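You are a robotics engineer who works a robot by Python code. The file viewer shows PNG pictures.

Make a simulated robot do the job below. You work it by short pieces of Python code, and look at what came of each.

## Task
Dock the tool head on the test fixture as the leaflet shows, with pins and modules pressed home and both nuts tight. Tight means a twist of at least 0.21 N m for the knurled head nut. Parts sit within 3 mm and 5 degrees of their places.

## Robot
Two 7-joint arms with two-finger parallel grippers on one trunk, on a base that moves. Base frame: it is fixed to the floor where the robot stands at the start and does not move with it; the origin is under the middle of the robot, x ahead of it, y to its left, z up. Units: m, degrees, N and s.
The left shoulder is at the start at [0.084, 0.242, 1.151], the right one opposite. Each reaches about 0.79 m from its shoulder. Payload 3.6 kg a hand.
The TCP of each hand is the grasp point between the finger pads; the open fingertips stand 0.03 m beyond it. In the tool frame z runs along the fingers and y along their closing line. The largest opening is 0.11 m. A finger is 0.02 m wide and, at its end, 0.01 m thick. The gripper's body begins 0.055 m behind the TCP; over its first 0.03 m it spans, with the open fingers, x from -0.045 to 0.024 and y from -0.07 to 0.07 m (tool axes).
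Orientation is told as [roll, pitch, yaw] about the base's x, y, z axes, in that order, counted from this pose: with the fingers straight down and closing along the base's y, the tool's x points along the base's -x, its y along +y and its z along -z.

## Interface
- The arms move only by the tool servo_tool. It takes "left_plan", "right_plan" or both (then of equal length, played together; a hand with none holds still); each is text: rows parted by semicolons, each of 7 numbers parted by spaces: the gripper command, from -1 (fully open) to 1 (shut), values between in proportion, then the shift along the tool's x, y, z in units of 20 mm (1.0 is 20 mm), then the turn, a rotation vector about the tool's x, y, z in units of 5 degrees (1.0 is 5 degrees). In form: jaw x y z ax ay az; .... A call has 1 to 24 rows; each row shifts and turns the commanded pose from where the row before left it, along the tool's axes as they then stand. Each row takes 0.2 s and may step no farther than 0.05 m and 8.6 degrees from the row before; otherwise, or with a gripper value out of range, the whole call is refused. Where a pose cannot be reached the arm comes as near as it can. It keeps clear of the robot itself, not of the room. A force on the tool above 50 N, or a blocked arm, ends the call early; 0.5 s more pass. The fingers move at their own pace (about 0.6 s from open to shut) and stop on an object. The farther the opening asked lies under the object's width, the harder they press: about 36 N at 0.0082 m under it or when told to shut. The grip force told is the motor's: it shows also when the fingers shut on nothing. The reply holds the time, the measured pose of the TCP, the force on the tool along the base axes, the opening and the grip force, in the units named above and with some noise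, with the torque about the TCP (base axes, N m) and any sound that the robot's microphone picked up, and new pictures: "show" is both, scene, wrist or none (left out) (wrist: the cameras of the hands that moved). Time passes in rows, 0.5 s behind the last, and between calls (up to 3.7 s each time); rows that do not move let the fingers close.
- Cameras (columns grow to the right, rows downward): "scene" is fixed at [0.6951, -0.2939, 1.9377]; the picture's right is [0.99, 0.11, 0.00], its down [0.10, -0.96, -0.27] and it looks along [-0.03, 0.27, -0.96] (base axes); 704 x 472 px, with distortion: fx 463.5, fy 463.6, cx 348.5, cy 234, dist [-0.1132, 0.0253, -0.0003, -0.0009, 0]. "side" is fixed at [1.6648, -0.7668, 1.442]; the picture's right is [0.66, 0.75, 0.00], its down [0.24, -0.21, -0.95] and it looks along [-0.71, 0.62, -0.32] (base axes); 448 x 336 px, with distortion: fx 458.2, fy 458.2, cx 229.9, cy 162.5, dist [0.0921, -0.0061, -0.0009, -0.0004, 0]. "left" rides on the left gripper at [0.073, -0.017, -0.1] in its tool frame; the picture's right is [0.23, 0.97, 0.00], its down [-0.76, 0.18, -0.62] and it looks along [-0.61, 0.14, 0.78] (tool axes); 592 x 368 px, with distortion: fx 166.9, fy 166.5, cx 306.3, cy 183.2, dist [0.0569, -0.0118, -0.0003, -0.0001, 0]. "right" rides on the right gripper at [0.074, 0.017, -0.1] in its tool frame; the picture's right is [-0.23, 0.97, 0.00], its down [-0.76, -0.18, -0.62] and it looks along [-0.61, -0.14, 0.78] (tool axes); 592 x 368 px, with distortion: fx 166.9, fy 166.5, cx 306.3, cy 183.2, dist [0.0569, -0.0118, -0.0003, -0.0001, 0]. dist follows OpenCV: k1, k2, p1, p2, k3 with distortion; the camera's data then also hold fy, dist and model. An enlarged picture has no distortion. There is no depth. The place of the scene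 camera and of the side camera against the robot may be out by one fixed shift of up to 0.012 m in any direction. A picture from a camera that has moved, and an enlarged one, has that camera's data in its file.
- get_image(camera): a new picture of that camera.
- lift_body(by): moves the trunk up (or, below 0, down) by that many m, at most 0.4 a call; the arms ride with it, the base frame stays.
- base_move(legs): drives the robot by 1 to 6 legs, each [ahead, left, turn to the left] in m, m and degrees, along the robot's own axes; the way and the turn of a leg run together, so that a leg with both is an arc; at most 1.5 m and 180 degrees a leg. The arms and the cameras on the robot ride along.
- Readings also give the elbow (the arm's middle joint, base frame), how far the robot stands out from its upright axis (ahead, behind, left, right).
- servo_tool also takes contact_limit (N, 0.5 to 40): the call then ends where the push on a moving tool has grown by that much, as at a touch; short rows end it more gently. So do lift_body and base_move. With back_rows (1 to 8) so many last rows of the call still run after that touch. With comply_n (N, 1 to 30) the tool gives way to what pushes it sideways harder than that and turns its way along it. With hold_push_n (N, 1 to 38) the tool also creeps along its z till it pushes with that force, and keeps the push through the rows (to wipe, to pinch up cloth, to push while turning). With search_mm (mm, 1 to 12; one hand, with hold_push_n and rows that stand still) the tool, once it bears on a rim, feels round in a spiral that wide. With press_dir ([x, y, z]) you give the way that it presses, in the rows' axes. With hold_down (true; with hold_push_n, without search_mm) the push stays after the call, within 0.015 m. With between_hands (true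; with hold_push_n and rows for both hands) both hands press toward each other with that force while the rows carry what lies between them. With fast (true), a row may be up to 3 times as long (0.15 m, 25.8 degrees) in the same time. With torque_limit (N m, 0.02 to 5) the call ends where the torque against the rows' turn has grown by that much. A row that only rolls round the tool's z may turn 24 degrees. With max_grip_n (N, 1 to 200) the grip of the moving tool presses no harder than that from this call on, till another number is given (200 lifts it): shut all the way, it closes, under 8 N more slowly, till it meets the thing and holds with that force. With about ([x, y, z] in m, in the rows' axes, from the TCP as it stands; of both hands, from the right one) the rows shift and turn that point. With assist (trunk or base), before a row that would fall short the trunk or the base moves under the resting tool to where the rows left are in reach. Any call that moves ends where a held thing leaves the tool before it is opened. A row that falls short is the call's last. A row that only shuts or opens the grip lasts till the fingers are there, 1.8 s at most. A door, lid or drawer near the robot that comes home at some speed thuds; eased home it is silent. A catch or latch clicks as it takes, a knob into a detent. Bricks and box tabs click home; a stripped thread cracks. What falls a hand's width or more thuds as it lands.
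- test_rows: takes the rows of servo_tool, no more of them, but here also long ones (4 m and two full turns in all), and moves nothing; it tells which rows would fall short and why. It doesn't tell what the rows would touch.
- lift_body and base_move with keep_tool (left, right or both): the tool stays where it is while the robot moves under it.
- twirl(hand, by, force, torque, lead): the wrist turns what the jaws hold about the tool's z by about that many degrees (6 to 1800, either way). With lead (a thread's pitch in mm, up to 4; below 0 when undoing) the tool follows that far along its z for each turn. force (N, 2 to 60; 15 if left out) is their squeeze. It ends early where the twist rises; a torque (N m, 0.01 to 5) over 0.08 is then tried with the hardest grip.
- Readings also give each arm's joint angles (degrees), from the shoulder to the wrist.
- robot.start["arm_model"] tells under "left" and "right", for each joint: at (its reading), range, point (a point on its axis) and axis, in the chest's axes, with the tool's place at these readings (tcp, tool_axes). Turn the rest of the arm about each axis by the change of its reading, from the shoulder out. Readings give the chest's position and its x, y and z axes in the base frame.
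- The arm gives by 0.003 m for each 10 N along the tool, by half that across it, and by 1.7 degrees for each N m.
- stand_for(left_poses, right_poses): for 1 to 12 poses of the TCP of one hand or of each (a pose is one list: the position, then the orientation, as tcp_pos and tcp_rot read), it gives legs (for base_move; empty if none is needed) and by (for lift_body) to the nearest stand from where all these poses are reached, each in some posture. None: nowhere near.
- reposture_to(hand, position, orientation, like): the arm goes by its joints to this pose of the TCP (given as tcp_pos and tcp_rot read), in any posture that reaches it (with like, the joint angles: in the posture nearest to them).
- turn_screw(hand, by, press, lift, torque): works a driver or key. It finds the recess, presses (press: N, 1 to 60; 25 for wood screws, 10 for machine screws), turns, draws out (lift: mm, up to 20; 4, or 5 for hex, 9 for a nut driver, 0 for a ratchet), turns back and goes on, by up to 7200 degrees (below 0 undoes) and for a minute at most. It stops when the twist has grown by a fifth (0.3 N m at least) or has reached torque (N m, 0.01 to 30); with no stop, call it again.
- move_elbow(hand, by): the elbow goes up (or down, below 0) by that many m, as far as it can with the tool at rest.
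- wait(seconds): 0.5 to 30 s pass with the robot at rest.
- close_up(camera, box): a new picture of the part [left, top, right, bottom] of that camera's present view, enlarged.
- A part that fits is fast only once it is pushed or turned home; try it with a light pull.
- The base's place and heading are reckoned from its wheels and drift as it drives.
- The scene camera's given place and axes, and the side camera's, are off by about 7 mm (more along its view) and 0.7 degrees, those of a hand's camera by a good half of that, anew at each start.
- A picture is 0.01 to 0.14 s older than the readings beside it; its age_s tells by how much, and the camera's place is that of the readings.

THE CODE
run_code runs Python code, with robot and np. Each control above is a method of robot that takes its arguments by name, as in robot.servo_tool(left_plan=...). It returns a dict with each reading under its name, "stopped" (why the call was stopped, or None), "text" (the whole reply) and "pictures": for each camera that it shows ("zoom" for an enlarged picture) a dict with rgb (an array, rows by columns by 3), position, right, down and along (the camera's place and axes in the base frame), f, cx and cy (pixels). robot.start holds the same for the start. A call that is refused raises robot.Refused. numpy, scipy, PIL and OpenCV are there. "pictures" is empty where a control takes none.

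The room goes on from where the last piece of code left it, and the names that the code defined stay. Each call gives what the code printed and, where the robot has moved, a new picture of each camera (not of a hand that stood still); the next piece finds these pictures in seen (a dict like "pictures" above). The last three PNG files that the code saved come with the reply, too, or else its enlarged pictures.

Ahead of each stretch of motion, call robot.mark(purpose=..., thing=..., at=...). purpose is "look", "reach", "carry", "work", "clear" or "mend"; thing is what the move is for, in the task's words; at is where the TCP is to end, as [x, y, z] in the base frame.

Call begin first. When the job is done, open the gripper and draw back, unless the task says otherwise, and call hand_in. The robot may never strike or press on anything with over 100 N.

Request:
begin()

```text
The code runs in /workdir/runs/start0.
time: 0.0
left_tcp_pos: [0.2749, 0.0727, 1.2341]
left_tcp_rot: [0.0, 0.2, 0.1]
left_contact_force: [0.0, -0.9, 0.3]
left_torque: [0.03, -0.01, 0.01]
left_opening: 0.11
left_grasp_force: 0.0
left_joint angles: [137.2, 24.6, -70.1, 114.7, -90.2, 130.0, -124.7]
left_elbow: [0.3163, 0.3456, 1.3327]
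right_tcp_pos: [0.3873, -0.1393, 1.1647]
right_tcp_rot: [0.0, 0.0, 0.0]
right_contact_force: [-0.1, -0.9, 0.6]
right_torque: [-0.02, 0.02, -0.03]
right_opening: 0.1098
right_grasp_force: 0.0
right_joint angles: [137.6, 37.7, -94.2, 113.1, -95.0, 117.7, -143.5]
right_elbow: [0.2971, -0.4088, 1.3069]
trunk travel left (down, up): [-0.267, 0.496]
robot x, y, heading: [-0.0028, -0.0011, -0.1]
stands out: [0.446, 0.27, 0.413, 0.472]
chest position: [0.0651, 0.0001, 1.1539]
chest axes: [[0.9839, 0.0, -0.1787], [0.0, 1.0, 0.0], [0.1787, 0.0, 0.9839]]
at 0 s; pictures: scene, right, left, side
```

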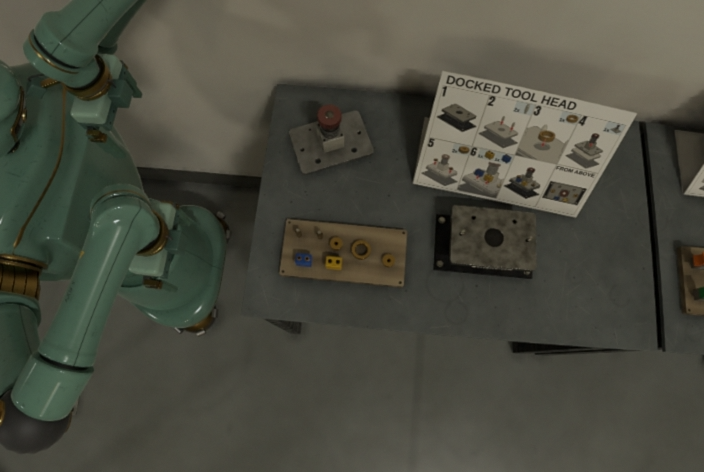

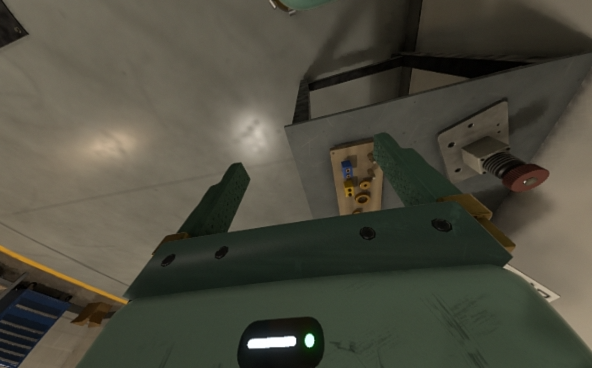

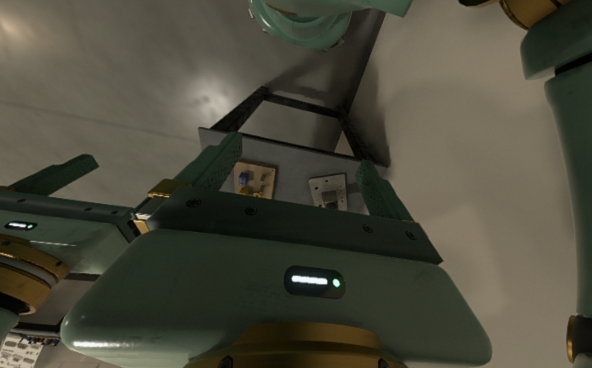

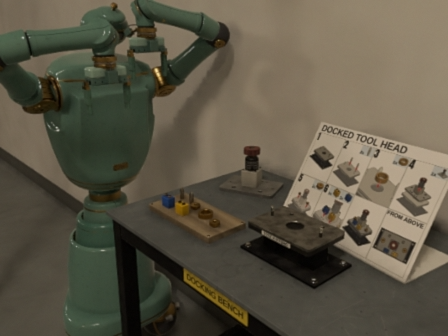

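```python
from PIL import Image
import cv2, json
def save(p,name):
    Image.fromarray(np.asarray(p['rgb']).astype(np.uint8)).save(name)
r=robot.close_up(camera="scene",box=[405,60,645,225]); p=r['pictures']['zoom']; save(p,'a.png'); print(p['rgb'].shape, {k:v for k,v in p.items() if k!='rgb'})
r=robot.close_up(camera="side",box=[280,115,448,290]); p=r['pictures']['zoom']; save(p,'b.png'); print(p['rgb'].shape)
print(robot.start.keys()); print(robot.start['arm_model'])
```

```text
(474, 704, 3) {'position': array([ 0.6951, -0.2939,  1.9377]), 'right': array([0.9944, 0.106 , 0.    ]), 'down': array([ 0.1021, -0.958 , -0.2679]), 'along': array([-0.0284,  0.2664, -0.9634]), 'f': 1245.2, 'cx': -149.1, 'cy': 497.7, 'age_s': 0.097}
(333, 448, 3)
dict_keys(['stopped', 'text', 'time', 'left_tcp_pos', 'left_tcp_rot', 'left_contact_force', 'left_torque', 'left_opening', 'left_grasp_force', 'left_joint angles', 'left_elbow', 'right_tcp_pos', 'right_tcp_rot', 'right_contact_force', 'right_torque', 'right_opening', 'right_grasp_force', 'right_joint angles', 'right_elbow', 'trunk travel left (down, up)', 'robot x, y, heading', 'stands out', 'chest position', 'chest axes', 'pictures', 'arm_model'])
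{'left': {'at': [137.22, 24.63, -70.09, 114.68, -90.2, 130.03, -124.74], 'range': [[-66.0, 170.0], [-23.0, 147.0], [-147.0, 147.0], [2.0, 144.0], [-164.0, 164.0], [-164.0, 164.0], [-172.0, 172.0]], 'point': [[0.0194, 0.1737, 0.0002], [0.0194, 0.2417, 0.0002], [0.0771, 0.2808, 0.0627], [0.2123, 0.3469, 0.2236], [0.2065, 0.2599, 0.2653], [0.1589, 0.0737, 0.3031], [0.1686, 0.0737, 0.249]], 'axis': [[0.0, -1.0, 0.0], [-0.7344, 0.0, 0.6788], [-0.617, -0.4168, -0.6675], [0.7868, -0.3095, -0.534], [0.2431, 0.9506, -0.1928], [0.6105, 0.4953, 0.618], [-0.1776, 0.0009, 0.9841]], 'slides': [False, False, False, False, False, False, False], 'tcp': [0.1926, 0.0736, 0.1161], 'tool_axes': [[-0.9841, -0.0021, -0.1776], [-0.0019, 1.0, -0.0012], [0.1776, -0.0009, -0.9841]]}, 'right': {'at': [137.64, 37.67, -94.17, 113.14, -95.02, 117.7, -143.49], 'range': [[-66.0, 170.0], [-23.0, 147.0], [-147.0, 147.0], [2.0, 144.0], [-164.0, 164.0], [-164.0, 164.0], [-172.0, 172.0]], 'point': [[0.0194, -0.1736, 0.0002], [0.0194, -0.2417, 0.0002], [0.0693, -0.2989, 0.055], [0.1992, -0.4093, 0.1945], [0.2389, -0.3276, 0.2276], [0.2814, -0.1385, 0.2549], [0.2912, -0.1384, 0.2008]], 'axis': [[0.0, -1.0, 0.0], [0.7393, 0.0, -0.6734], [0.533, -0.6112, 0.5852], [-0.7074, 0.0576, 0.7045], [0.2175, 0.9661, 0.1394], [-0.4178, 0.6961, -0.5839], [0.1783, 0.0001, -0.984]], 'slides': [False, False, False, False, False, False, False], 'tcp': [0.3153, -0.1384, 0.068], 'tool_axes': [[-0.984, 0.0, -0.1783], [0.0, 1.0, 0.0001], [0.1783, 0.0001, -0.984]]}}
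at 0 s; pictures: a.png, b.png
```

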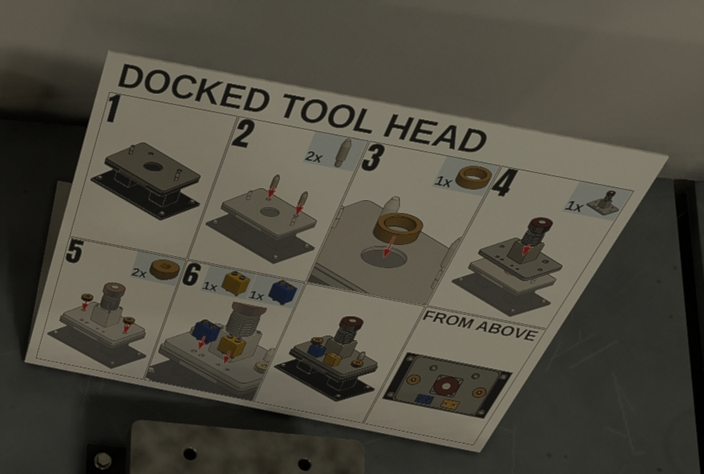

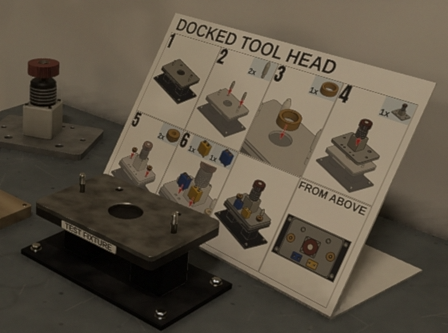

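```python
def zoom(cam,box,name=None,gain=1.0):
    p=robot.close_up(camera=cam,box=box)['pictures']['zoom']
    if name:
        Image.fromarray(np.clip(np.asarray(p['rgb']).astype(float)*gain,0,255).astype(np.uint8)).save(name)
    return p
zoom('scene',[425,85,535,155],'a.png',1.6)
zoom('scene',[515,100,630,175],'b.png',1.6)
zoom('scene',[412,135,512,202],'c.png',1.6);
```

```text
at 0 s; pictures: a.png, b.png, c.png
```

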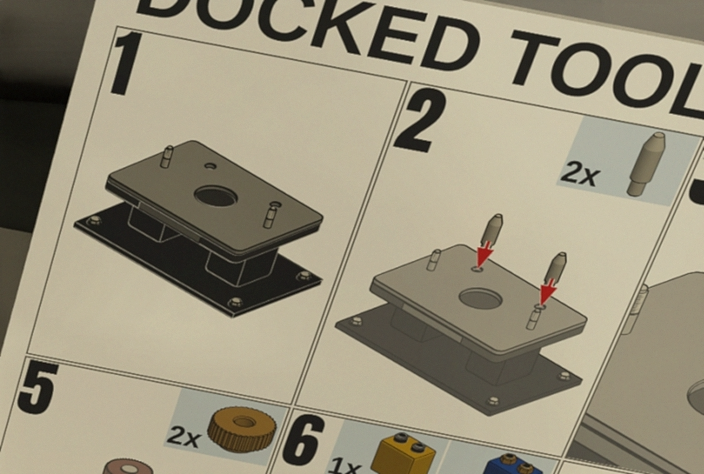

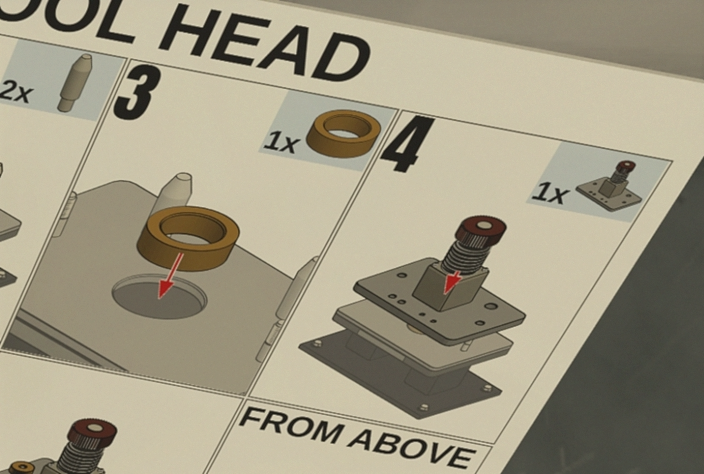

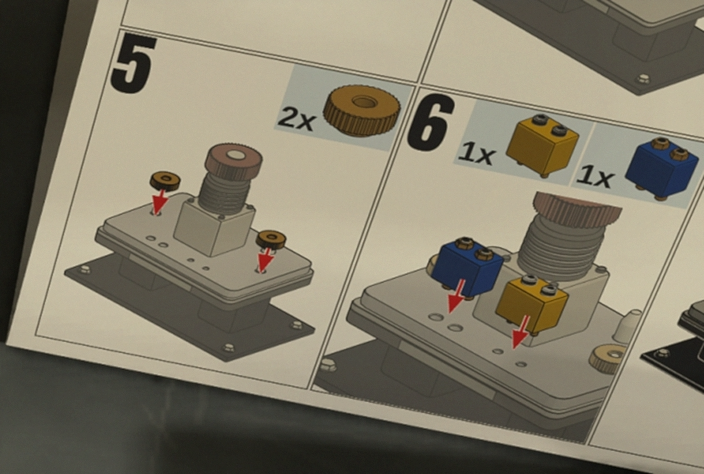

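```python
zoom('scene',[495,150,600,220],'a.png',1.6)
ztray=zoom('scene',[275,205,415,299],'b.png',1.6)
zfix=zoom('scene',[425,195,550,285],'c.png',1.6);
```

```text
at 0 s; pictures: a.png, b.png, c.png
```

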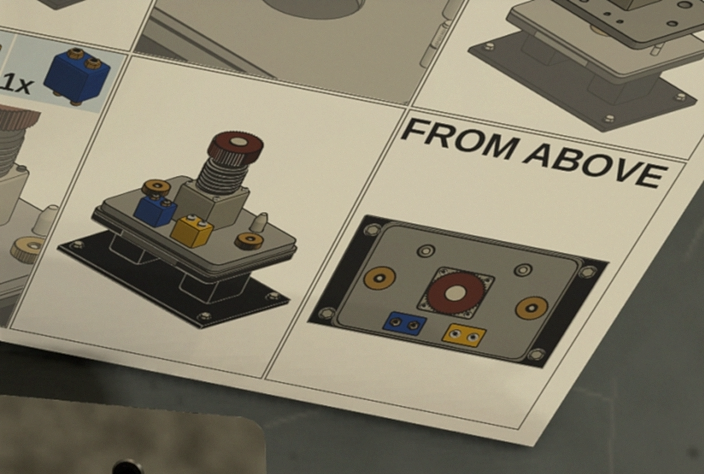

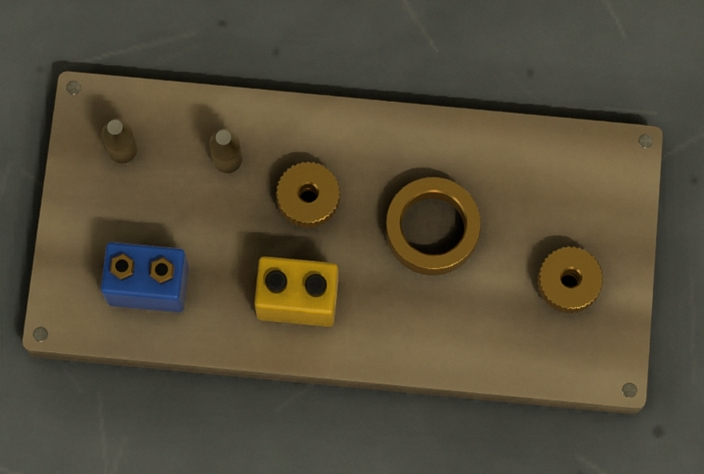

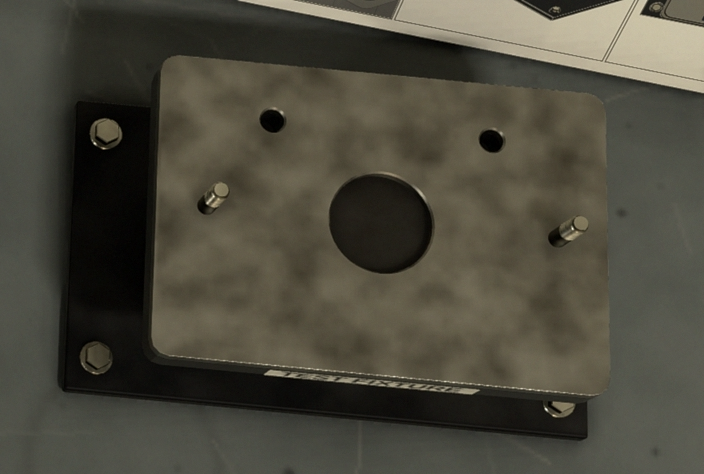

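```python
zhead=zoom('scene',[272,95,392,176],'a.png',1.6)
stray=zoom('side',[148,170,248,245],'b.png',1.6)
shead=zoom('side',[210,140,290,200],'c.png',1.6);
```

```text
at 0 s; pictures: a.png, b.png, c.png
```

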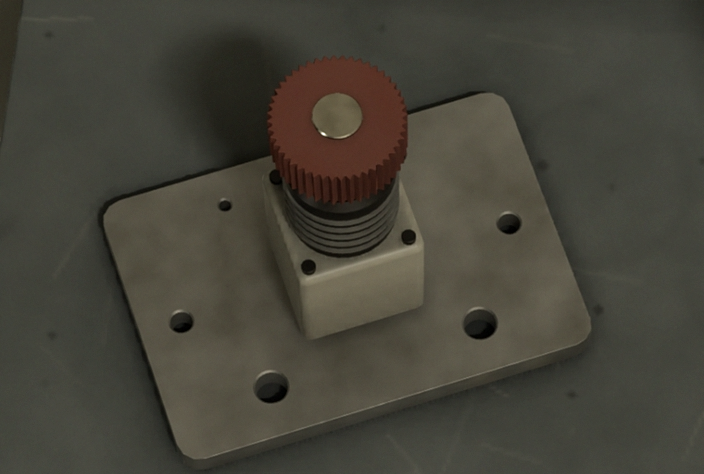

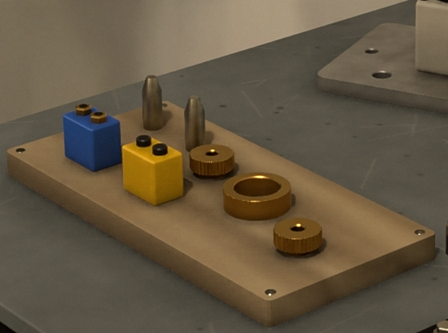

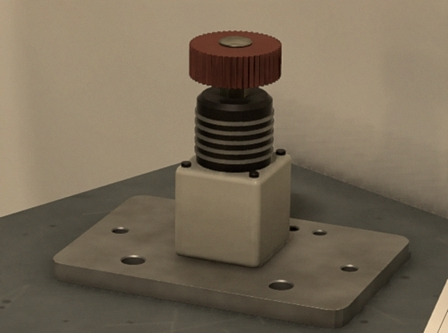

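```python
sfix=zoom('side',[238,198,358,288],'a.png',1.8)
stray2=zoom('side',[155,178,230,234],'b.png',1.8)
sleaf=zoom('side',[330,155,405,211],'c.png',1.8);
for k in ['scene','side','left','right']:
    print(k,{a:b for a,b in robot.start['pictures'][k].items() if a!='rgb'})
```

```text
scene {'position': array([ 0.6951, -0.2939,  1.9377]), 'right': array([0.9944, 0.106 , 0.    ]), 'down': array([ 0.1021, -0.958 , -0.2679]), 'along': array([-0.0284,  0.2664, -0.9634]), 'f': 463.5, 'cx': 348.5, 'cy': 234.0, 'fy': 463.6, 'dist': array([-0.1132,  0.0253, -0.0003, -0.0009,  0.    ]), 'model': 'radial', 'age_s': 0.097}
side {'position': array([ 1.6648, -0.7668,  1.442 ]), 'right': array([0.6596, 0.7517, 0.    ]), 'down': array([ 0.2428, -0.213 , -0.9464]), 'along': array([-0.7114,  0.6242, -0.323 ]), 'f': 458.2, 'cx': 229.9, 'cy': 162.5, 'fy': 458.2, 'dist': array([ 0.0921, -0.0061, -0.0009, -0.0004,  0.    ]), 'model': 'radial', 'age_s': 0.093}
left {'position': array([0.2032, 0.0549, 1.3331]), 'right': array([-0.2283,  0.9736, -0.0025]), 'down': array([0.7627, 0.1804, 0.6211]), 'along': array([ 0.6052,  0.1398, -0.7837]), 'f': 166.9, 'cx': 306.3, 'cy': 183.2, 'fy': 166.5, 'dist': array([ 0.0569, -0.0118, -0.0003, -0.0001,  0.    ]), 'model': 'radial', 'age_s': 0.076}
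right {'position': array([ 0.3134, -0.121 ,  1.2643]), 'right': array([ 0.2274,  0.9738, -0.001 ]), 'down': array([ 0.762 , -0.1774,  0.6227]), 'along': array([ 0.6063, -0.1423, -0.7824]), 'f': 166.9, 'cx': 306.3, 'cy': 183.2, 'fy': 166.5, 'dist': array([ 0.0569, -0.0118, -0.0003, -0.0001,  0.    ]), 'model': 'radial', 'age_s': 0.066}
at 0 s; pictures: a.png, b.png, c.png
```

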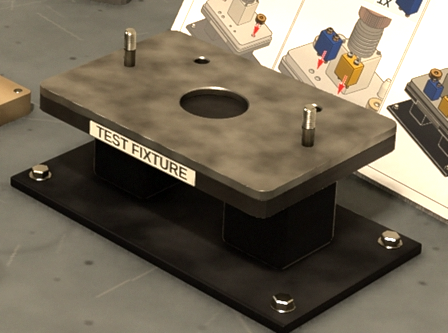

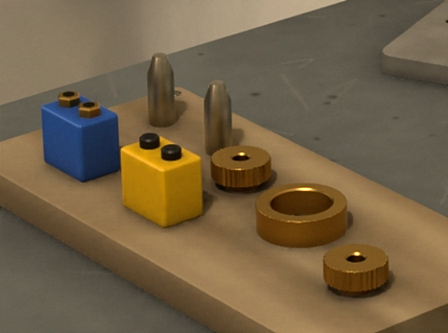

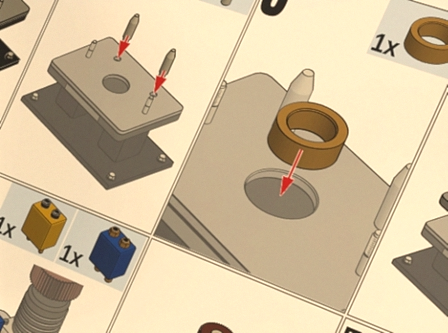

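```python
np.set_printoptions(precision=4,suppress=True)
def ray(p,uv):
    u,v=uv
    if 'dist' in p and p.get('dist') is not None:
        K=np.array([[p['f'],0,p['cx']],[0,p.get('fy',p['f']),p['cy']],[0,0,1]])
        x,y=cv2.undistortPointsIter(np.array([[[u,v]]],float),K,np.array(p['dist'],float),None,None,(3,100,1e-9))[0,0]
    else:
        x=(u-p['cx'])/p['f'];y=(v-p['cy'])/p['f']
    d=np.array(p['along'])+x*np.array(p['right'])+y*np.array(p['down'])
    return np.array(p['position'],float),d/np.linalg.norm(d)
def tri(*obs):
    A=np.zeros((3,3));b=np.zeros(3);rs=[ray(p,uv) for p,uv in obs]
    for o,d in rs:
        M=np.eye(3)-np.outer(d,d);A+=M;b+=M@o
    X=np.linalg.solve(A,b)
    return X,[float(np.linalg.norm(np.cross(X-o,d))) for o,d in rs]
def onz(p,uv,z):
    o,d=ray(p,uv);return o+d*(z-o[2])/d[2]
def proj(p,X):
    q=np.array(X)-p['position'];x=q@p['right']/(q@p['along']);y=q@p['down']/(q@p['along'])
    if p.get('dist') is not None:
        k1,k2,p1,p2,k3=p['dist'];r2=x*x+y*y;s=1+k1*r2+k2*r2*r2+k3*r2**3
        x,y=x*s+2*p1*x*y+p2*(r2+2*x*x),y*s+p1*(r2+2*y*y)+2*p2*x*y
    return np.array([p['cx']+p['f']*x,p['cy']+p.get('fy',p['f'])*y])
pairs={
'pin1top':((ztray,(115,127)),(stray2,(160,56))),
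'pin2top':((ztray,(223,137)),(stray2,(217,83))),
'nut1':((ztray,(308,191)),(stray2,(241,156))),
'nut2':((ztray,(570,277)),(stray2,(356,257))),
'ring':((ztray,(433,223)),(stray2,(302,202))),
'blue1':((ztray,(122,265)),(stray2,(69,96))),
'blue2':((ztray,(162,269)),(stray2,(89,106))),
'yel1':((ztray,(275,280)),(stray2,(149,138))),
'yel2':((ztray,(315,284)),(stray2,(171,149))),
'trayFL':((ztray,(41,334)),(stray,(21,150))),
'trayFR':((ztray,(629,390)),(stray,(270,292))),
'trayBR':((ztray,(645,141)),(stray,(420,232))),
'studL':((zfix,(221,189)),(sfix,(130,31))),
'studR':((zfix,(580,223)),(sfix,(310,107))),
'studLb':((zfix,(206,206)),(sfix,(129,64))),
'studRb':((zfix,(558,239)),(sfix,(307,143))),
'holeL':((zfix,(273,120)),(sfix,(202,60))),
'bore':((zfix,(382,223)),(sfix,(214,102))),
'boltFL':((zfix,(96,356)),(sfix,(39,170))),
'headtop':((zhead,(337,115)),(shead,(235,41))),
'hBig1':((zhead,(271,386)),(shead,(133,260))),
'hBig2':((zhead,(480,323)),(shead,(281,285))),
'hS1':((zhead,(181,321)),(shead,(120,230))),
'hS2':((zhead,(509,223)),(shead,(349,268))),
'hscr1':((zhead,(308,266)),(shead,(186,163))),
'hscr2':((zhead,(409,236)),(shead,(254,173))),
}
P={}
for k,v in pairs.items():
    X,e=tri(*v);P[k]=X;print(k,X,np.array(e))
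```

```text
pin1top [ 0.55   -0.0021  0.8988] [0.009 0.009]
pin2top [ 0.6007 -0.0019  0.899 ] [0.0087 0.0087]
nut1 [ 0.6417 -0.018   0.8763] [0.0085 0.0085]
nut2 [ 0.7684 -0.0465  0.8758] [0.0081 0.0081]
ring [ 0.7021 -0.0267  0.8746] [0.0086 0.0086]
blue1 [ 0.5618 -0.0672  0.898 ] [0.0086 0.0086]
blue2 [ 0.5803 -0.0673  0.8983] [0.0085 0.0085]
yel1 [ 0.6324 -0.067   0.8976] [0.0083 0.0083]
yel2 [ 0.6508 -0.0669  0.8978] [0.0083 0.0083]
trayFL [ 0.5237 -0.0962  0.862 ] [0.0091 0.0091]
trayFR [ 0.801  -0.0947  0.861 ] [0.0076 0.0076]
trayBR [0.8001 0.0279 0.8599] [0.0082 0.0082]
studL [0.9247 0.0182 0.9547] [0.0071 0.0071]
studR [1.0788 0.0193 0.9543] [0.0072 0.0072]
studLb [0.9245 0.0179 0.9295] [0.0075 0.0075]
studRb [1.0788 0.0188 0.9294] [0.0072 0.0072]
holeL [0.953  0.0612 0.9289] [0.0078 0.0078]
bore [1.0019 0.0182 0.9292] [0.0075 0.0075]
boltFL [ 0.8931 -0.0371  0.8543] [0.0075 0.0075]
headtop [0.5974 0.2578 0.988 ] [0.0088 0.0088]
hBig1 [0.5696 0.199  0.8524] [0.0094 0.0094]
hBig2 [0.6589 0.2394 0.852 ] [0.0093 0.0093]
hS1 [0.5258 0.2265 0.8523] [0.0098 0.0098]
hS2 [0.6669 0.2902 0.8517] [0.0093 0.0093]
hscr1 [0.5856 0.2284 0.9132] [0.0092 0.0092]
hscr2 [0.6268 0.2467 0.9134] [0.0091 0.0091]
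at 0 s; pictures: none, as the robot has not moved
```

```python
r_tray0=zoom('right',[305,135,420,207],'a.png',1.6)
r_head0=zoom('right',[425,95,570,200],'b.png',1.6)
s_grip0=zoom('side',[60,15,190,120],'c.png',1.8);
sc=robot.start['pictures']['scene']
for uv in [(246,316),(276,86),(641,122),(658,349),(216,212),(222,290),(195,332)]:
    print(uv,onz(sc,uv,0.84),onz(sc,uv,0.1))
```

```text
(246, 316) [ 0.4433 -0.216   0.84  ] [ 0.2736 -0.1634  0.1   ]
(276, 86) [0.4208 0.4069 0.84  ] [0.2359 0.8793 0.1   ]
(641, 122) [1.4408 0.4186 0.84  ] [1.9435 0.8989 0.1   ]
(658, 349) [ 1.4424 -0.1992  0.84  ] [ 1.9461 -0.1354  0.1   ]
(216, 212) [0.3255 0.0314 0.84  ] [0.0764 0.2507 0.1   ]
(222, 290) [ 0.3756 -0.1613  0.84  ] [ 0.1603 -0.0719  0.1   ]
(195, 332) [ 0.3282 -0.2674  0.84  ] [ 0.0808 -0.2495  0.1   ]
at 0 s; pictures: a.png, b.png, c.png
```

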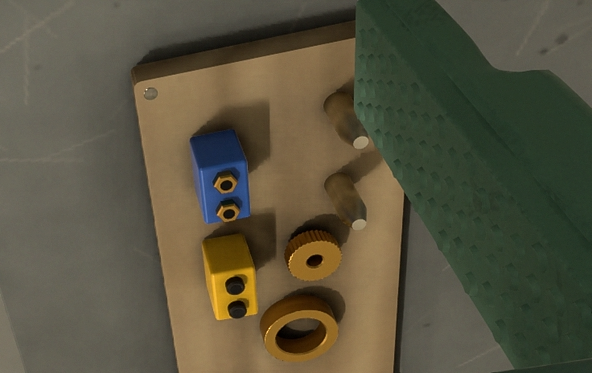

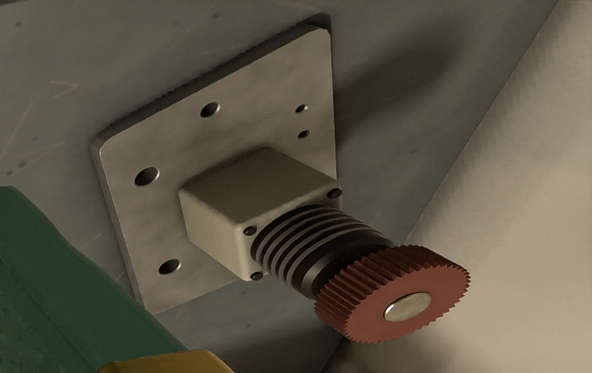

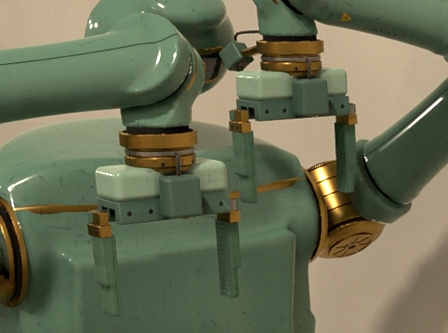

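```python
s_grip1=zoom('side',[72,45,147,112],'a.png',1.9)
l_grip=zoom('left',[0,130,200,300],'b.png',1.9)
l_tab0=zoom('left',[220,140,370,230],'c.png',1.8)
extra={'pin1top':(r_tray0,(361,143)),'pin2top':(r_tray0,(359,224)),'nut1':(r_tray0,(315,260)),'blue1':(r_tray0,(226,184)),'blue2':(r_tray0,(229,212)),'yel1':(r_tray0,(235,286)),'yel2':(r_tray0,(237,310)),'trayFL':(r_tray0,(150,94)),
'headtop':(r_head0,(408,307)),'hBig1':(r_head0,(147,176)),'hBig2':(r_head0,(170,267)),'hS1':(r_head0,(210,109)),'hscr1':(r_head0,(252,231))}
for k,v in extra.items():
    a=tri(pairs[k][0],v);b=tri(pairs[k][1],v)
    print(k,P[k],a[0],round(a[1][0],4),b[0],round(b[1][0],4))
```

```text
pin1top [ 0.55   -0.0021  0.8988] [ 0.5497 -0.0161  0.9281] 0.0019 [ 0.5671 -0.0052  0.9056] 0.0019
pin2top [ 0.6007 -0.0019  0.899 ] [ 0.5987 -0.0152  0.9255] 0.0016 [ 0.6171 -0.0053  0.9059] 0.002
nut1 [ 0.6417 -0.018   0.8763] [ 0.6387 -0.0302  0.9014] 0.0016 [ 0.6572 -0.0217  0.8832] 0.0025
blue1 [ 0.5618 -0.0672  0.898 ] [ 0.5612 -0.0774  0.9238] 0.0028 [ 0.5776 -0.0698  0.9042] 0.0024
blue2 [ 0.5803 -0.0673  0.8983] [ 0.5791 -0.0771  0.9224] 0.0028 [ 0.5954 -0.0697  0.9043] 0.0023
yel1 [ 0.6324 -0.067   0.8976] [ 0.6298 -0.0768  0.9204] 0.0023 [ 0.6475 -0.0701  0.904 ] 0.0025
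yel2 [ 0.6508 -0.0669  0.8978] [ 0.6478 -0.0768  0.9199] 0.0021 [ 0.6658 -0.0702  0.9041] 0.0026
trayFL [ 0.5237 -0.0962  0.862 ] [ 0.5245 -0.1054  0.8897] 0.0037 [ 0.5392 -0.0981  0.8682] 0.0028
headtop [0.5974 0.2578 0.988 ] [0.597  0.2326 1.0119] 0.0032 [0.6154 0.2513 0.9962] 0.0007
hBig1 [0.5696 0.199  0.8524] [0.5696 0.1733 0.8871] 0.0016 [0.5881 0.1932 0.8614] 0.0015
hBig2 [0.6589 0.2394 0.852 ] [0.6557 0.213  0.8849] 0.0019 [0.6772 0.2321 0.8622] 0.0012
hS1 [0.5258 0.2265 0.8523] [0.5278 0.198  0.8889] 0.0022 [0.5449 0.2206 0.8613] 0.0016
hscr1 [0.5856 0.2284 0.9132] [0.5852 0.2025 0.9434] 0.0022 [0.6041 0.2223 0.9221] 0.0009
at 0 s; pictures: a.png, b.png, c.png
```

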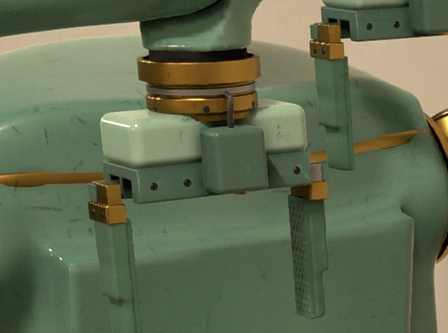

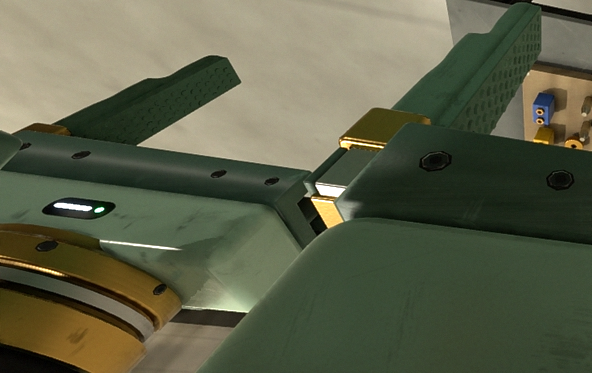

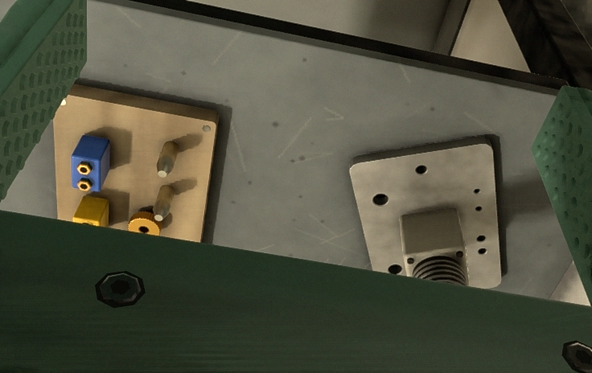

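```python
r_f1=zoom('right',[180,150,280,212],'a.png',2.2)
r_f2=zoom('right',[350,120,450,182],'b.png',2.2)
from scipy.spatial.transform import Rotation as Rot
R0=np.diag([-1.,1,-1])
def Rof(rpy): return Rot.from_euler('xyz',rpy,degrees=True).as_matrix()@R0
def rpyof(R): return Rot.from_matrix(R@R0).as_euler('xyz',degrees=True)
st=robot.start
Rr=Rof(st['right_tcp_rot']);pr=np.array(st['right_tcp_pos'])
for sx in (1,-1):
    print(sx,proj(r_f1,pr+Rr@[sx*.01,-.055,.03]),proj(r_f2,pr+Rr@[sx*.01,.055,.03]))
for kw in [dict(left_poses=[[0.605,0.25,0.93,0,0,24],[1.01,0.01,1.05,0,0,180]],right_poses=[[1.09,0.01,0.97,0,0,180],[0.56,-0.01,0.9,0,0,90]]),
           dict(right_poses=[[0.605,0.25,0.93,0,0,24],[1.01,0.01,1.05,0,0,180],[1.09,0.01,0.97,0,0,180],[0.56,-0.01,0.9,0,0,90]]),
           dict(left_poses=[[0.605,0.25,0.93,0,0,24],[1.01,0.01,1.05,0,0,180],[1.09,0.01,0.97,0,0,180],[0.56,-0.01,0.9,0,0,90]])]:
    print(robot.stand_for(**kw))
```

```text
1 [366.4859  72.5245] [121.1918  90.7362]
-1 [422.8899 176.2934] [121.3183 219.6392]
{'stopped': None, 'text': 'legs: None\nby: None', 'legs': None, 'by': None, 'pictures': {}}
{'stopped': None, 'text': 'legs: None\nby: None', 'legs': None, 'by': None, 'pictures': {}}
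{'stopped': None, 'text': 'legs: [[0.675, -0.45, 0.0]]\nby: 0.0', 'legs': [[0.675, -0.45, 0.0]], 'by': 0.0, 'pictures': {}}
at 0 s; pictures: scene, side, a.png, b.png
```

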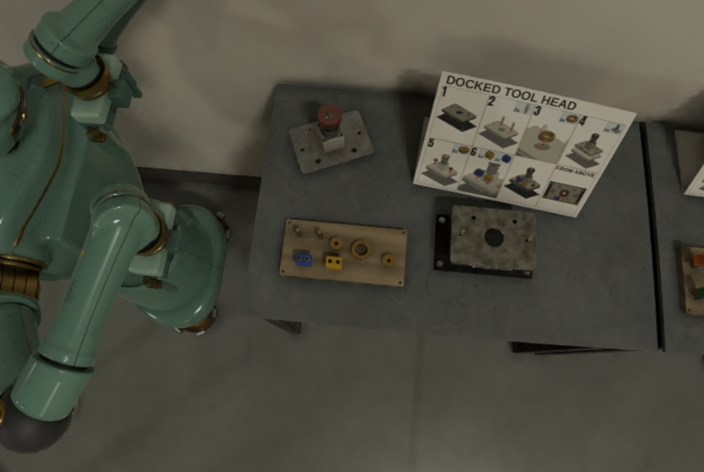

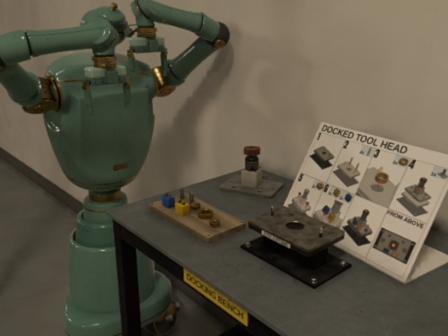

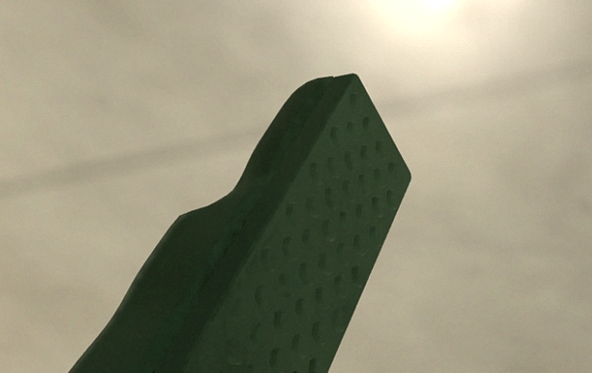

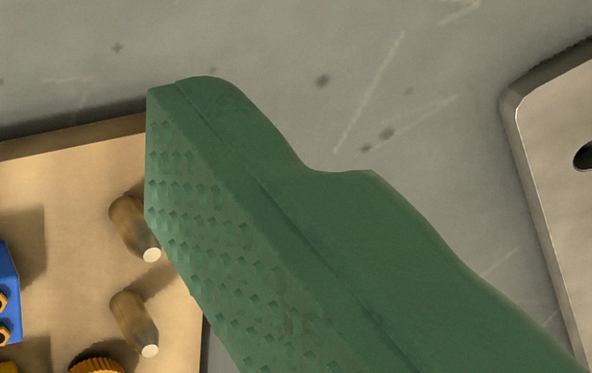

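```python
l_f1=zoom('left',[170,120,270,182],'a.png',2.2)
l_f2=zoom('left',[330,145,430,207],'b.png',2.2)
s_base=zoom('side',[20,140,280,335],'c.png',2.2)
Rl=Rof(st['left_tcp_rot']);pl=np.array(st['left_tcp_pos'])
for sx in (1,-1):
    print(sx,proj(l_f1,pl+Rl@[sx*.01,-.055,.03]),proj(l_f2,pl+Rl@[sx*.01,.055,.03]))
for z in (0,0.2,0.4,0.6,0.8,0.85,1.0):
    print(z,proj(s_base,[0,0,z]),proj(s_base,[0.1,0,z]),proj(s_base,[0.2,0,z]))
```

```text
1 [425.5142  77.9787] [248.7722  93.6223]
-1 [425.7488 209.2048] [191.1033 199.1567]
0 [164.6467 334.8122] [183.3013 354.3874] [203.2919 375.3647]
0.2 [158.5798 271.5485] [177.6225 289.5   ] [198.0749 308.7806]
0.4 [152.1209 204.197 ] [171.5632 220.2653] [192.4949 237.5645]
0.6 [145.2307 132.3484] [165.0839 146.2312] [186.5128 161.2158]
0.8 [137.8646  55.5366] [158.1393  66.8807] [180.0834  79.1588]
0.85 [135.9428  35.4973] [156.3246  46.1447] [178.4002  57.6769]
1.0 [129.9714 -26.7711] [150.6775 -18.3802] [173.1547  -9.2715]
at 0 s; pictures: a.png, b.png, c.png
```

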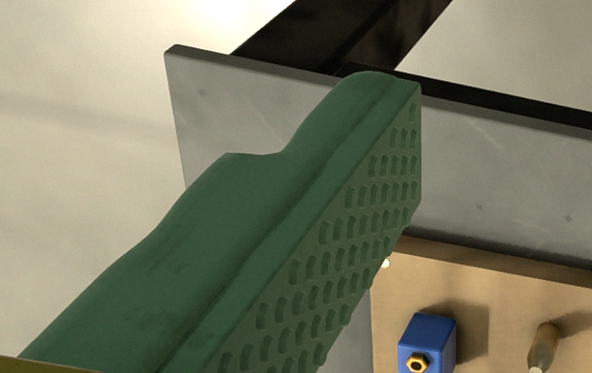

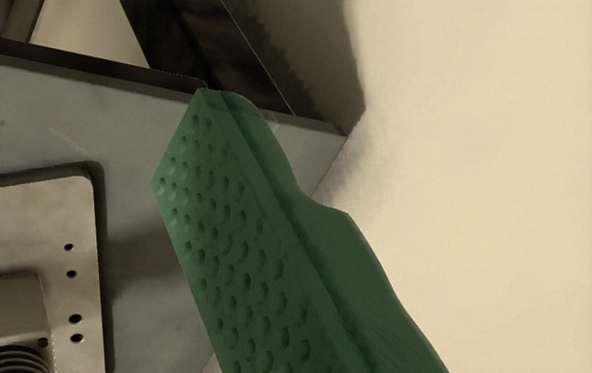

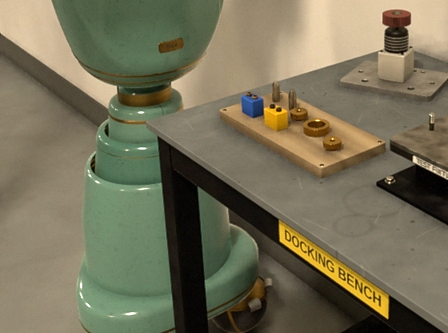

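```python
from scipy.optimize import least_squares
OBS=[]   # (cam, pic, epoch, name, uv, sigma)
TOOLOBS=[] # (cam,pic,world point, uv, sigma)
def camof(p):
    return p['_cam']
for p in (ztray,zfix,zhead): p['_cam']='scene';p['_ep']=0
for p in (stray,stray2,sfix,shead,s_grip0,s_grip1,s_base): p['_cam']='side';p['_ep']=0
for p in (r_tray0,r_head0,r_f1,r_f2): p['_cam']='right';p['_ep']=0
for p in (l_tab0,l_f1,l_f2,l_grip): p['_cam']='left';p['_ep']=0
def add(p,d,s=1.0):
    for k,uv in d.items(): OBS.append((p,k,np.array(uv,float),s))
for k,v in pairs.items():
    for p,uv in v: add(p,{k:uv},2.0 if k in('pin1top','pin2top','studLb','studRb','headtop') else 1.0)
for k,(p,uv) in extra.items(): add(p,{k:uv},1.5)
add(l_tab0,{'blue1':(86,170),'blue2':(85,185),'nut1':(143,229),'pin1top':(162,174),'pin2top':(158,221),'trayBL':(207,128),'hS1':(421,170),'hBig1':(380,200),'hY1':(477,191),'hY2':(479,209),'hB2':(481,239),'hB1':(483,252),'hscr1':(410,261)},1.5)
add(ztray,{'trayBL':(73,88)});add(zhead,{'hY1':(225,204)});add(r_head0,{'hY1':(302,108),'hY2':(304,134)},1.5);add(shead,{'hB1':(319,232)})
add(l_f2,{'hY1':(69,247),'hY2':(71,274),'hB2':(75,319),'hB1':(77,338),'hscr4':(43,342)},1.5);add(r_head0,{'hscr4':(335,194)},1.5)
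add(l_f1,{'benchFL':(164,53)},2);add(s_base,{'benchFL':(146,122)},1)
def addtool(p,X,uv,s=2.0): TOOLOBS.append((p,np.array(X),np.array(uv,float),s))
for p,y,uvs in((r_f1,-.055,[(356,73),(412,177)]),(r_f2,.055,[(147,89),(144,216)])):
    for sx,uv in zip((1,-1),uvs): addtool(p,pr+Rr@[sx*.01,y,.03],uv,4)
for p,y,uvs in((l_f1,-.055,[(421,80),(422,200)]),(l_f2,.055,[(199,88),(150,183)])):
    for sx,uv in zip((1,-1),uvs): addtool(p,pl+Rl@[sx*.01,y,.03],uv,4)
CAMS=['scene','side','left','right']
CAL={c:np.zeros(6) for c in CAMS}; EP={0:np.zeros(3)}; REF_EP=0
def fix(p,cal=None,ep=None):
    cal=CAL if cal is None else cal; ep=EP if ep is None else ep
    d=cal[p['_cam']];M=np.array([p['right'],p['down'],p['along']]).T
    if '_M' not in p:
        U,_,Vt=np.linalg.svd(M);p['_M']=U@Vt
    M=p['_M']
    pos=p['position']+M@d[:3];M2=M@Rot.from_rotvec(d[3:]).as_matrix()
    if p['_cam'] in('left','right') and p['_ep']!=REF_EP:
        e=ep[p['_ep']];Rz=Rot.from_rotvec([0,0,e[2]]).as_matrix();c=np.array([.7,0,0])
        pos=Rz@(pos-c)+c+[e[0],e[1],0];M2=Rz@M2
    q={k:p[k] for k in('f','cx','cy','fy','dist') if k in p}
    q.update(position=pos,right=M2[:,0],down=M2[:,1],along=M2[:,2]);return q
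LEVEL=[['trayFL','trayFR','trayBR','trayBL'],['pin1top','pin2top'],['nut1','nut2'],['studL','studR'],['studLb','studRb','holeL','bore'],['hBig1','hBig2','hS1','hS2','hY1','hY2','hB1'],['blue1','blue2','yel1','yel2']]
def BA(verbose=True):
    global CAL,EP
    names=sorted({o[1] for o in OBS}); names=[n for n in names if len({tuple(np.round(o[0]['position'],2)) for o in OBS if o[1]==n})>=2]
    eps=[e for e in EP if e!=REF_EP]
    x0=np.concatenate([CAL[c] for c in CAMS]+[EP[e] for e in eps]+[tri(*[(fix(o[0]),o[2]) for o in OBS if o[1]==n])[0] for n in names])
    obs=[o for o in OBS if o[1] in names]
    def unpack(x):
        cal={c:x[6*i:6*i+6] for i,c in enumerate(CAMS)};ep={e:x[24+3*i:27+3*i] for i,e in enumerate(eps)};ep[REF_EP]=np.zeros(3)
        o=24+3*len(eps);return cal,ep,{n:x[o+3*i:o+3*i+3] for i,n in enumerate(names)}
    def res(x):
        cal,ep,X=unpack(x);cache={};r=[]
        def F(p):
            if id(p) not in cache: cache[id(p)]=fix(p,cal,ep)
            return cache[id(p)]
        for p,n,uv,s in obs: r+=list((proj(F(p),X[n])-uv)/s)
        for p,W,uv,s in TOOLOBS: r+=list((proj(fix(p,cal,{e:np.zeros(3) for e in ep}),W)-uv)/s)
        for c in CAMS:
            sp,sr=(.008,np.radians(.6)) if c in('scene','side') else (.003,np.radians(.35))
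            r+=list(cal[c][:3]/(sp*np.array([1,1,1.6])))+list(cal[c][3:]/sr)
        for e in eps: r+=list(ep[e]/[.02,.02,.03])
        for g in LEVEL:
            z=np.array([X[n][2] for n in g if n in X]); r+=list((z-z.mean())/.0003) if len(z) else []
        return np.array(r)
    s=least_squares(res,x0,loss='soft_l1',f_scale=2,x_scale=1e-3)
    CAL,EP,X=unpack(s.x);P.update(X);r=res(s.x)
    C=np.linalg.inv(s.jac.T@s.jac);sd=np.sqrt(np.diag(C));sc_,se_,sX=unpack(sd)
    if verbose:
        for c in CAMS: print(c,CAL[c][:3]*1000,np.degrees(CAL[c][3:]),'sd',sc_[c][:3]*1000)
        print(EP)
        for n in names: print(n,X[n],np.round(sX[n]*1000,1))
    for i,o in enumerate(obs):
        if np.abs(r[2*i:2*i+2]).max()>2.5: print('  res',o[0]['_cam'],o[0].get('_id'),o[1],r[2*i:2*i+2]*o[3])
    print('rms',np.sqrt(np.mean(r[:2*len(obs)]**2)),'tool',np.round(r[2*len(obs):2*len(obs)+2*len(TOOLOBS)],1))
BA()
```

```text
scene [ 4.2969 -0.5081  7.6763] [-0.0682  0.7565  0.2983] sd [4.9797 4.3108 4.5961]
side [-0.2879  3.5294 -0.3681] [-0.0315 -0.2117  0.0272] sd [5.1282 4.221  9.4439]
left [ 3.9906  2.5526 -9.3538] [-0.0273  0.0001  0.1001] sd [0.6645 0.6718 0.8113]
right [-0.8449 -1.1     6.2099] [-0.1116  0.0762 -0.2585] sd [0.6397 0.659  0.7021]
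{0: array([0., 0., 0.])}
benchFL [ 0.4525 -0.2121  0.8455] [2.2 1.9 3.6]
blue1 [ 0.5769 -0.0733  0.9015] [2.2 1.1 3. ]
blue2 [ 0.5949 -0.0734  0.9016] [2.3 1.1 3. ]
boltFL [ 0.905  -0.0447  0.8599] [4.1 1.8 3.3]
bore [1.0121 0.0097 0.9343] [4.7 2.  2.9]
hB1 [0.6292 0.3058 0.8592] [2.9 2.7 3.5]
hBig1 [0.5869 0.1875 0.8591] [2.5 2.  3.5]
hBig2 [0.675  0.227  0.8591] [3.  2.2 3.5]
hS1 [0.544  0.2144 0.8591] [2.3 2.1 3.5]
hS2 [0.6832 0.2767 0.8591] [3.1 2.5 3.5]
hY1 [0.5563 0.2729 0.8591] [2.5 2.5 3.5]
hY2 [0.5766 0.2819 0.8591] [2.7 2.6 3.5]
headtop [0.6133 0.2458 0.9928] [2.7 2.4 2.8]
holeL [0.9637 0.052  0.9342] [4.5 1.9 2.9]
hscr1 [0.6023 0.2166 0.9192] [2.6 2.1 3.1]
hscr2 [0.6429 0.2345 0.9194] [2.8 2.2 3.2]
hscr4 [0.5849 0.2572 0.9181] [3.  2.7 3.6]
nut1 [ 0.6561 -0.0252  0.8806] [2.7 1.2 3.1]
nut2 [ 0.7813 -0.0537  0.8805] [3.3 1.4 3.1]
pin1top [ 0.5659 -0.0095  0.9036] [2.2 1.1 3. ]
pin2top [ 0.616  -0.0093  0.9037] [2.5 1.2 3. ]
ring [ 0.7159 -0.034   0.8792] [3.  1.3 3.1]
studL [0.9356 0.0101 0.9592] [4.3 1.8 2.8]
studLb [0.9355 0.0096 0.9343] [4.3 1.9 2.9]
studR [1.0881 0.0106 0.9593] [5.2 2.2 2.8]
studRb [1.0883 0.0101 0.9343] [5.3 2.3 2.9]
trayBL [0.5383 0.0182 0.8655] [2.1 1.3 3.2]
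trayBR [0.8131 0.0194 0.8656] [3.6 1.6 3.2]
trayFL [ 0.5393 -0.102   0.8656] [2.  1.1 3.2]
trayFR [ 0.8135 -0.1012  0.8656] [3.5 1.6 3.2]
yel1 [ 0.6465 -0.0734  0.9015] [2.6 1.1 3. ]
yel2 [ 0.6648 -0.0733  0.9015] [2.7 1.2 3. ]
rms 0.296080935835689 tool [-0.3 -0.5  0.5  0.5 -0.2 -0.9 -0.2  1.1  0.1 -0.1  0.1  0.7  0.3 -0.9
 -0.2  0.4]
at 0 s; pictures: none, as the robot has not moved
```

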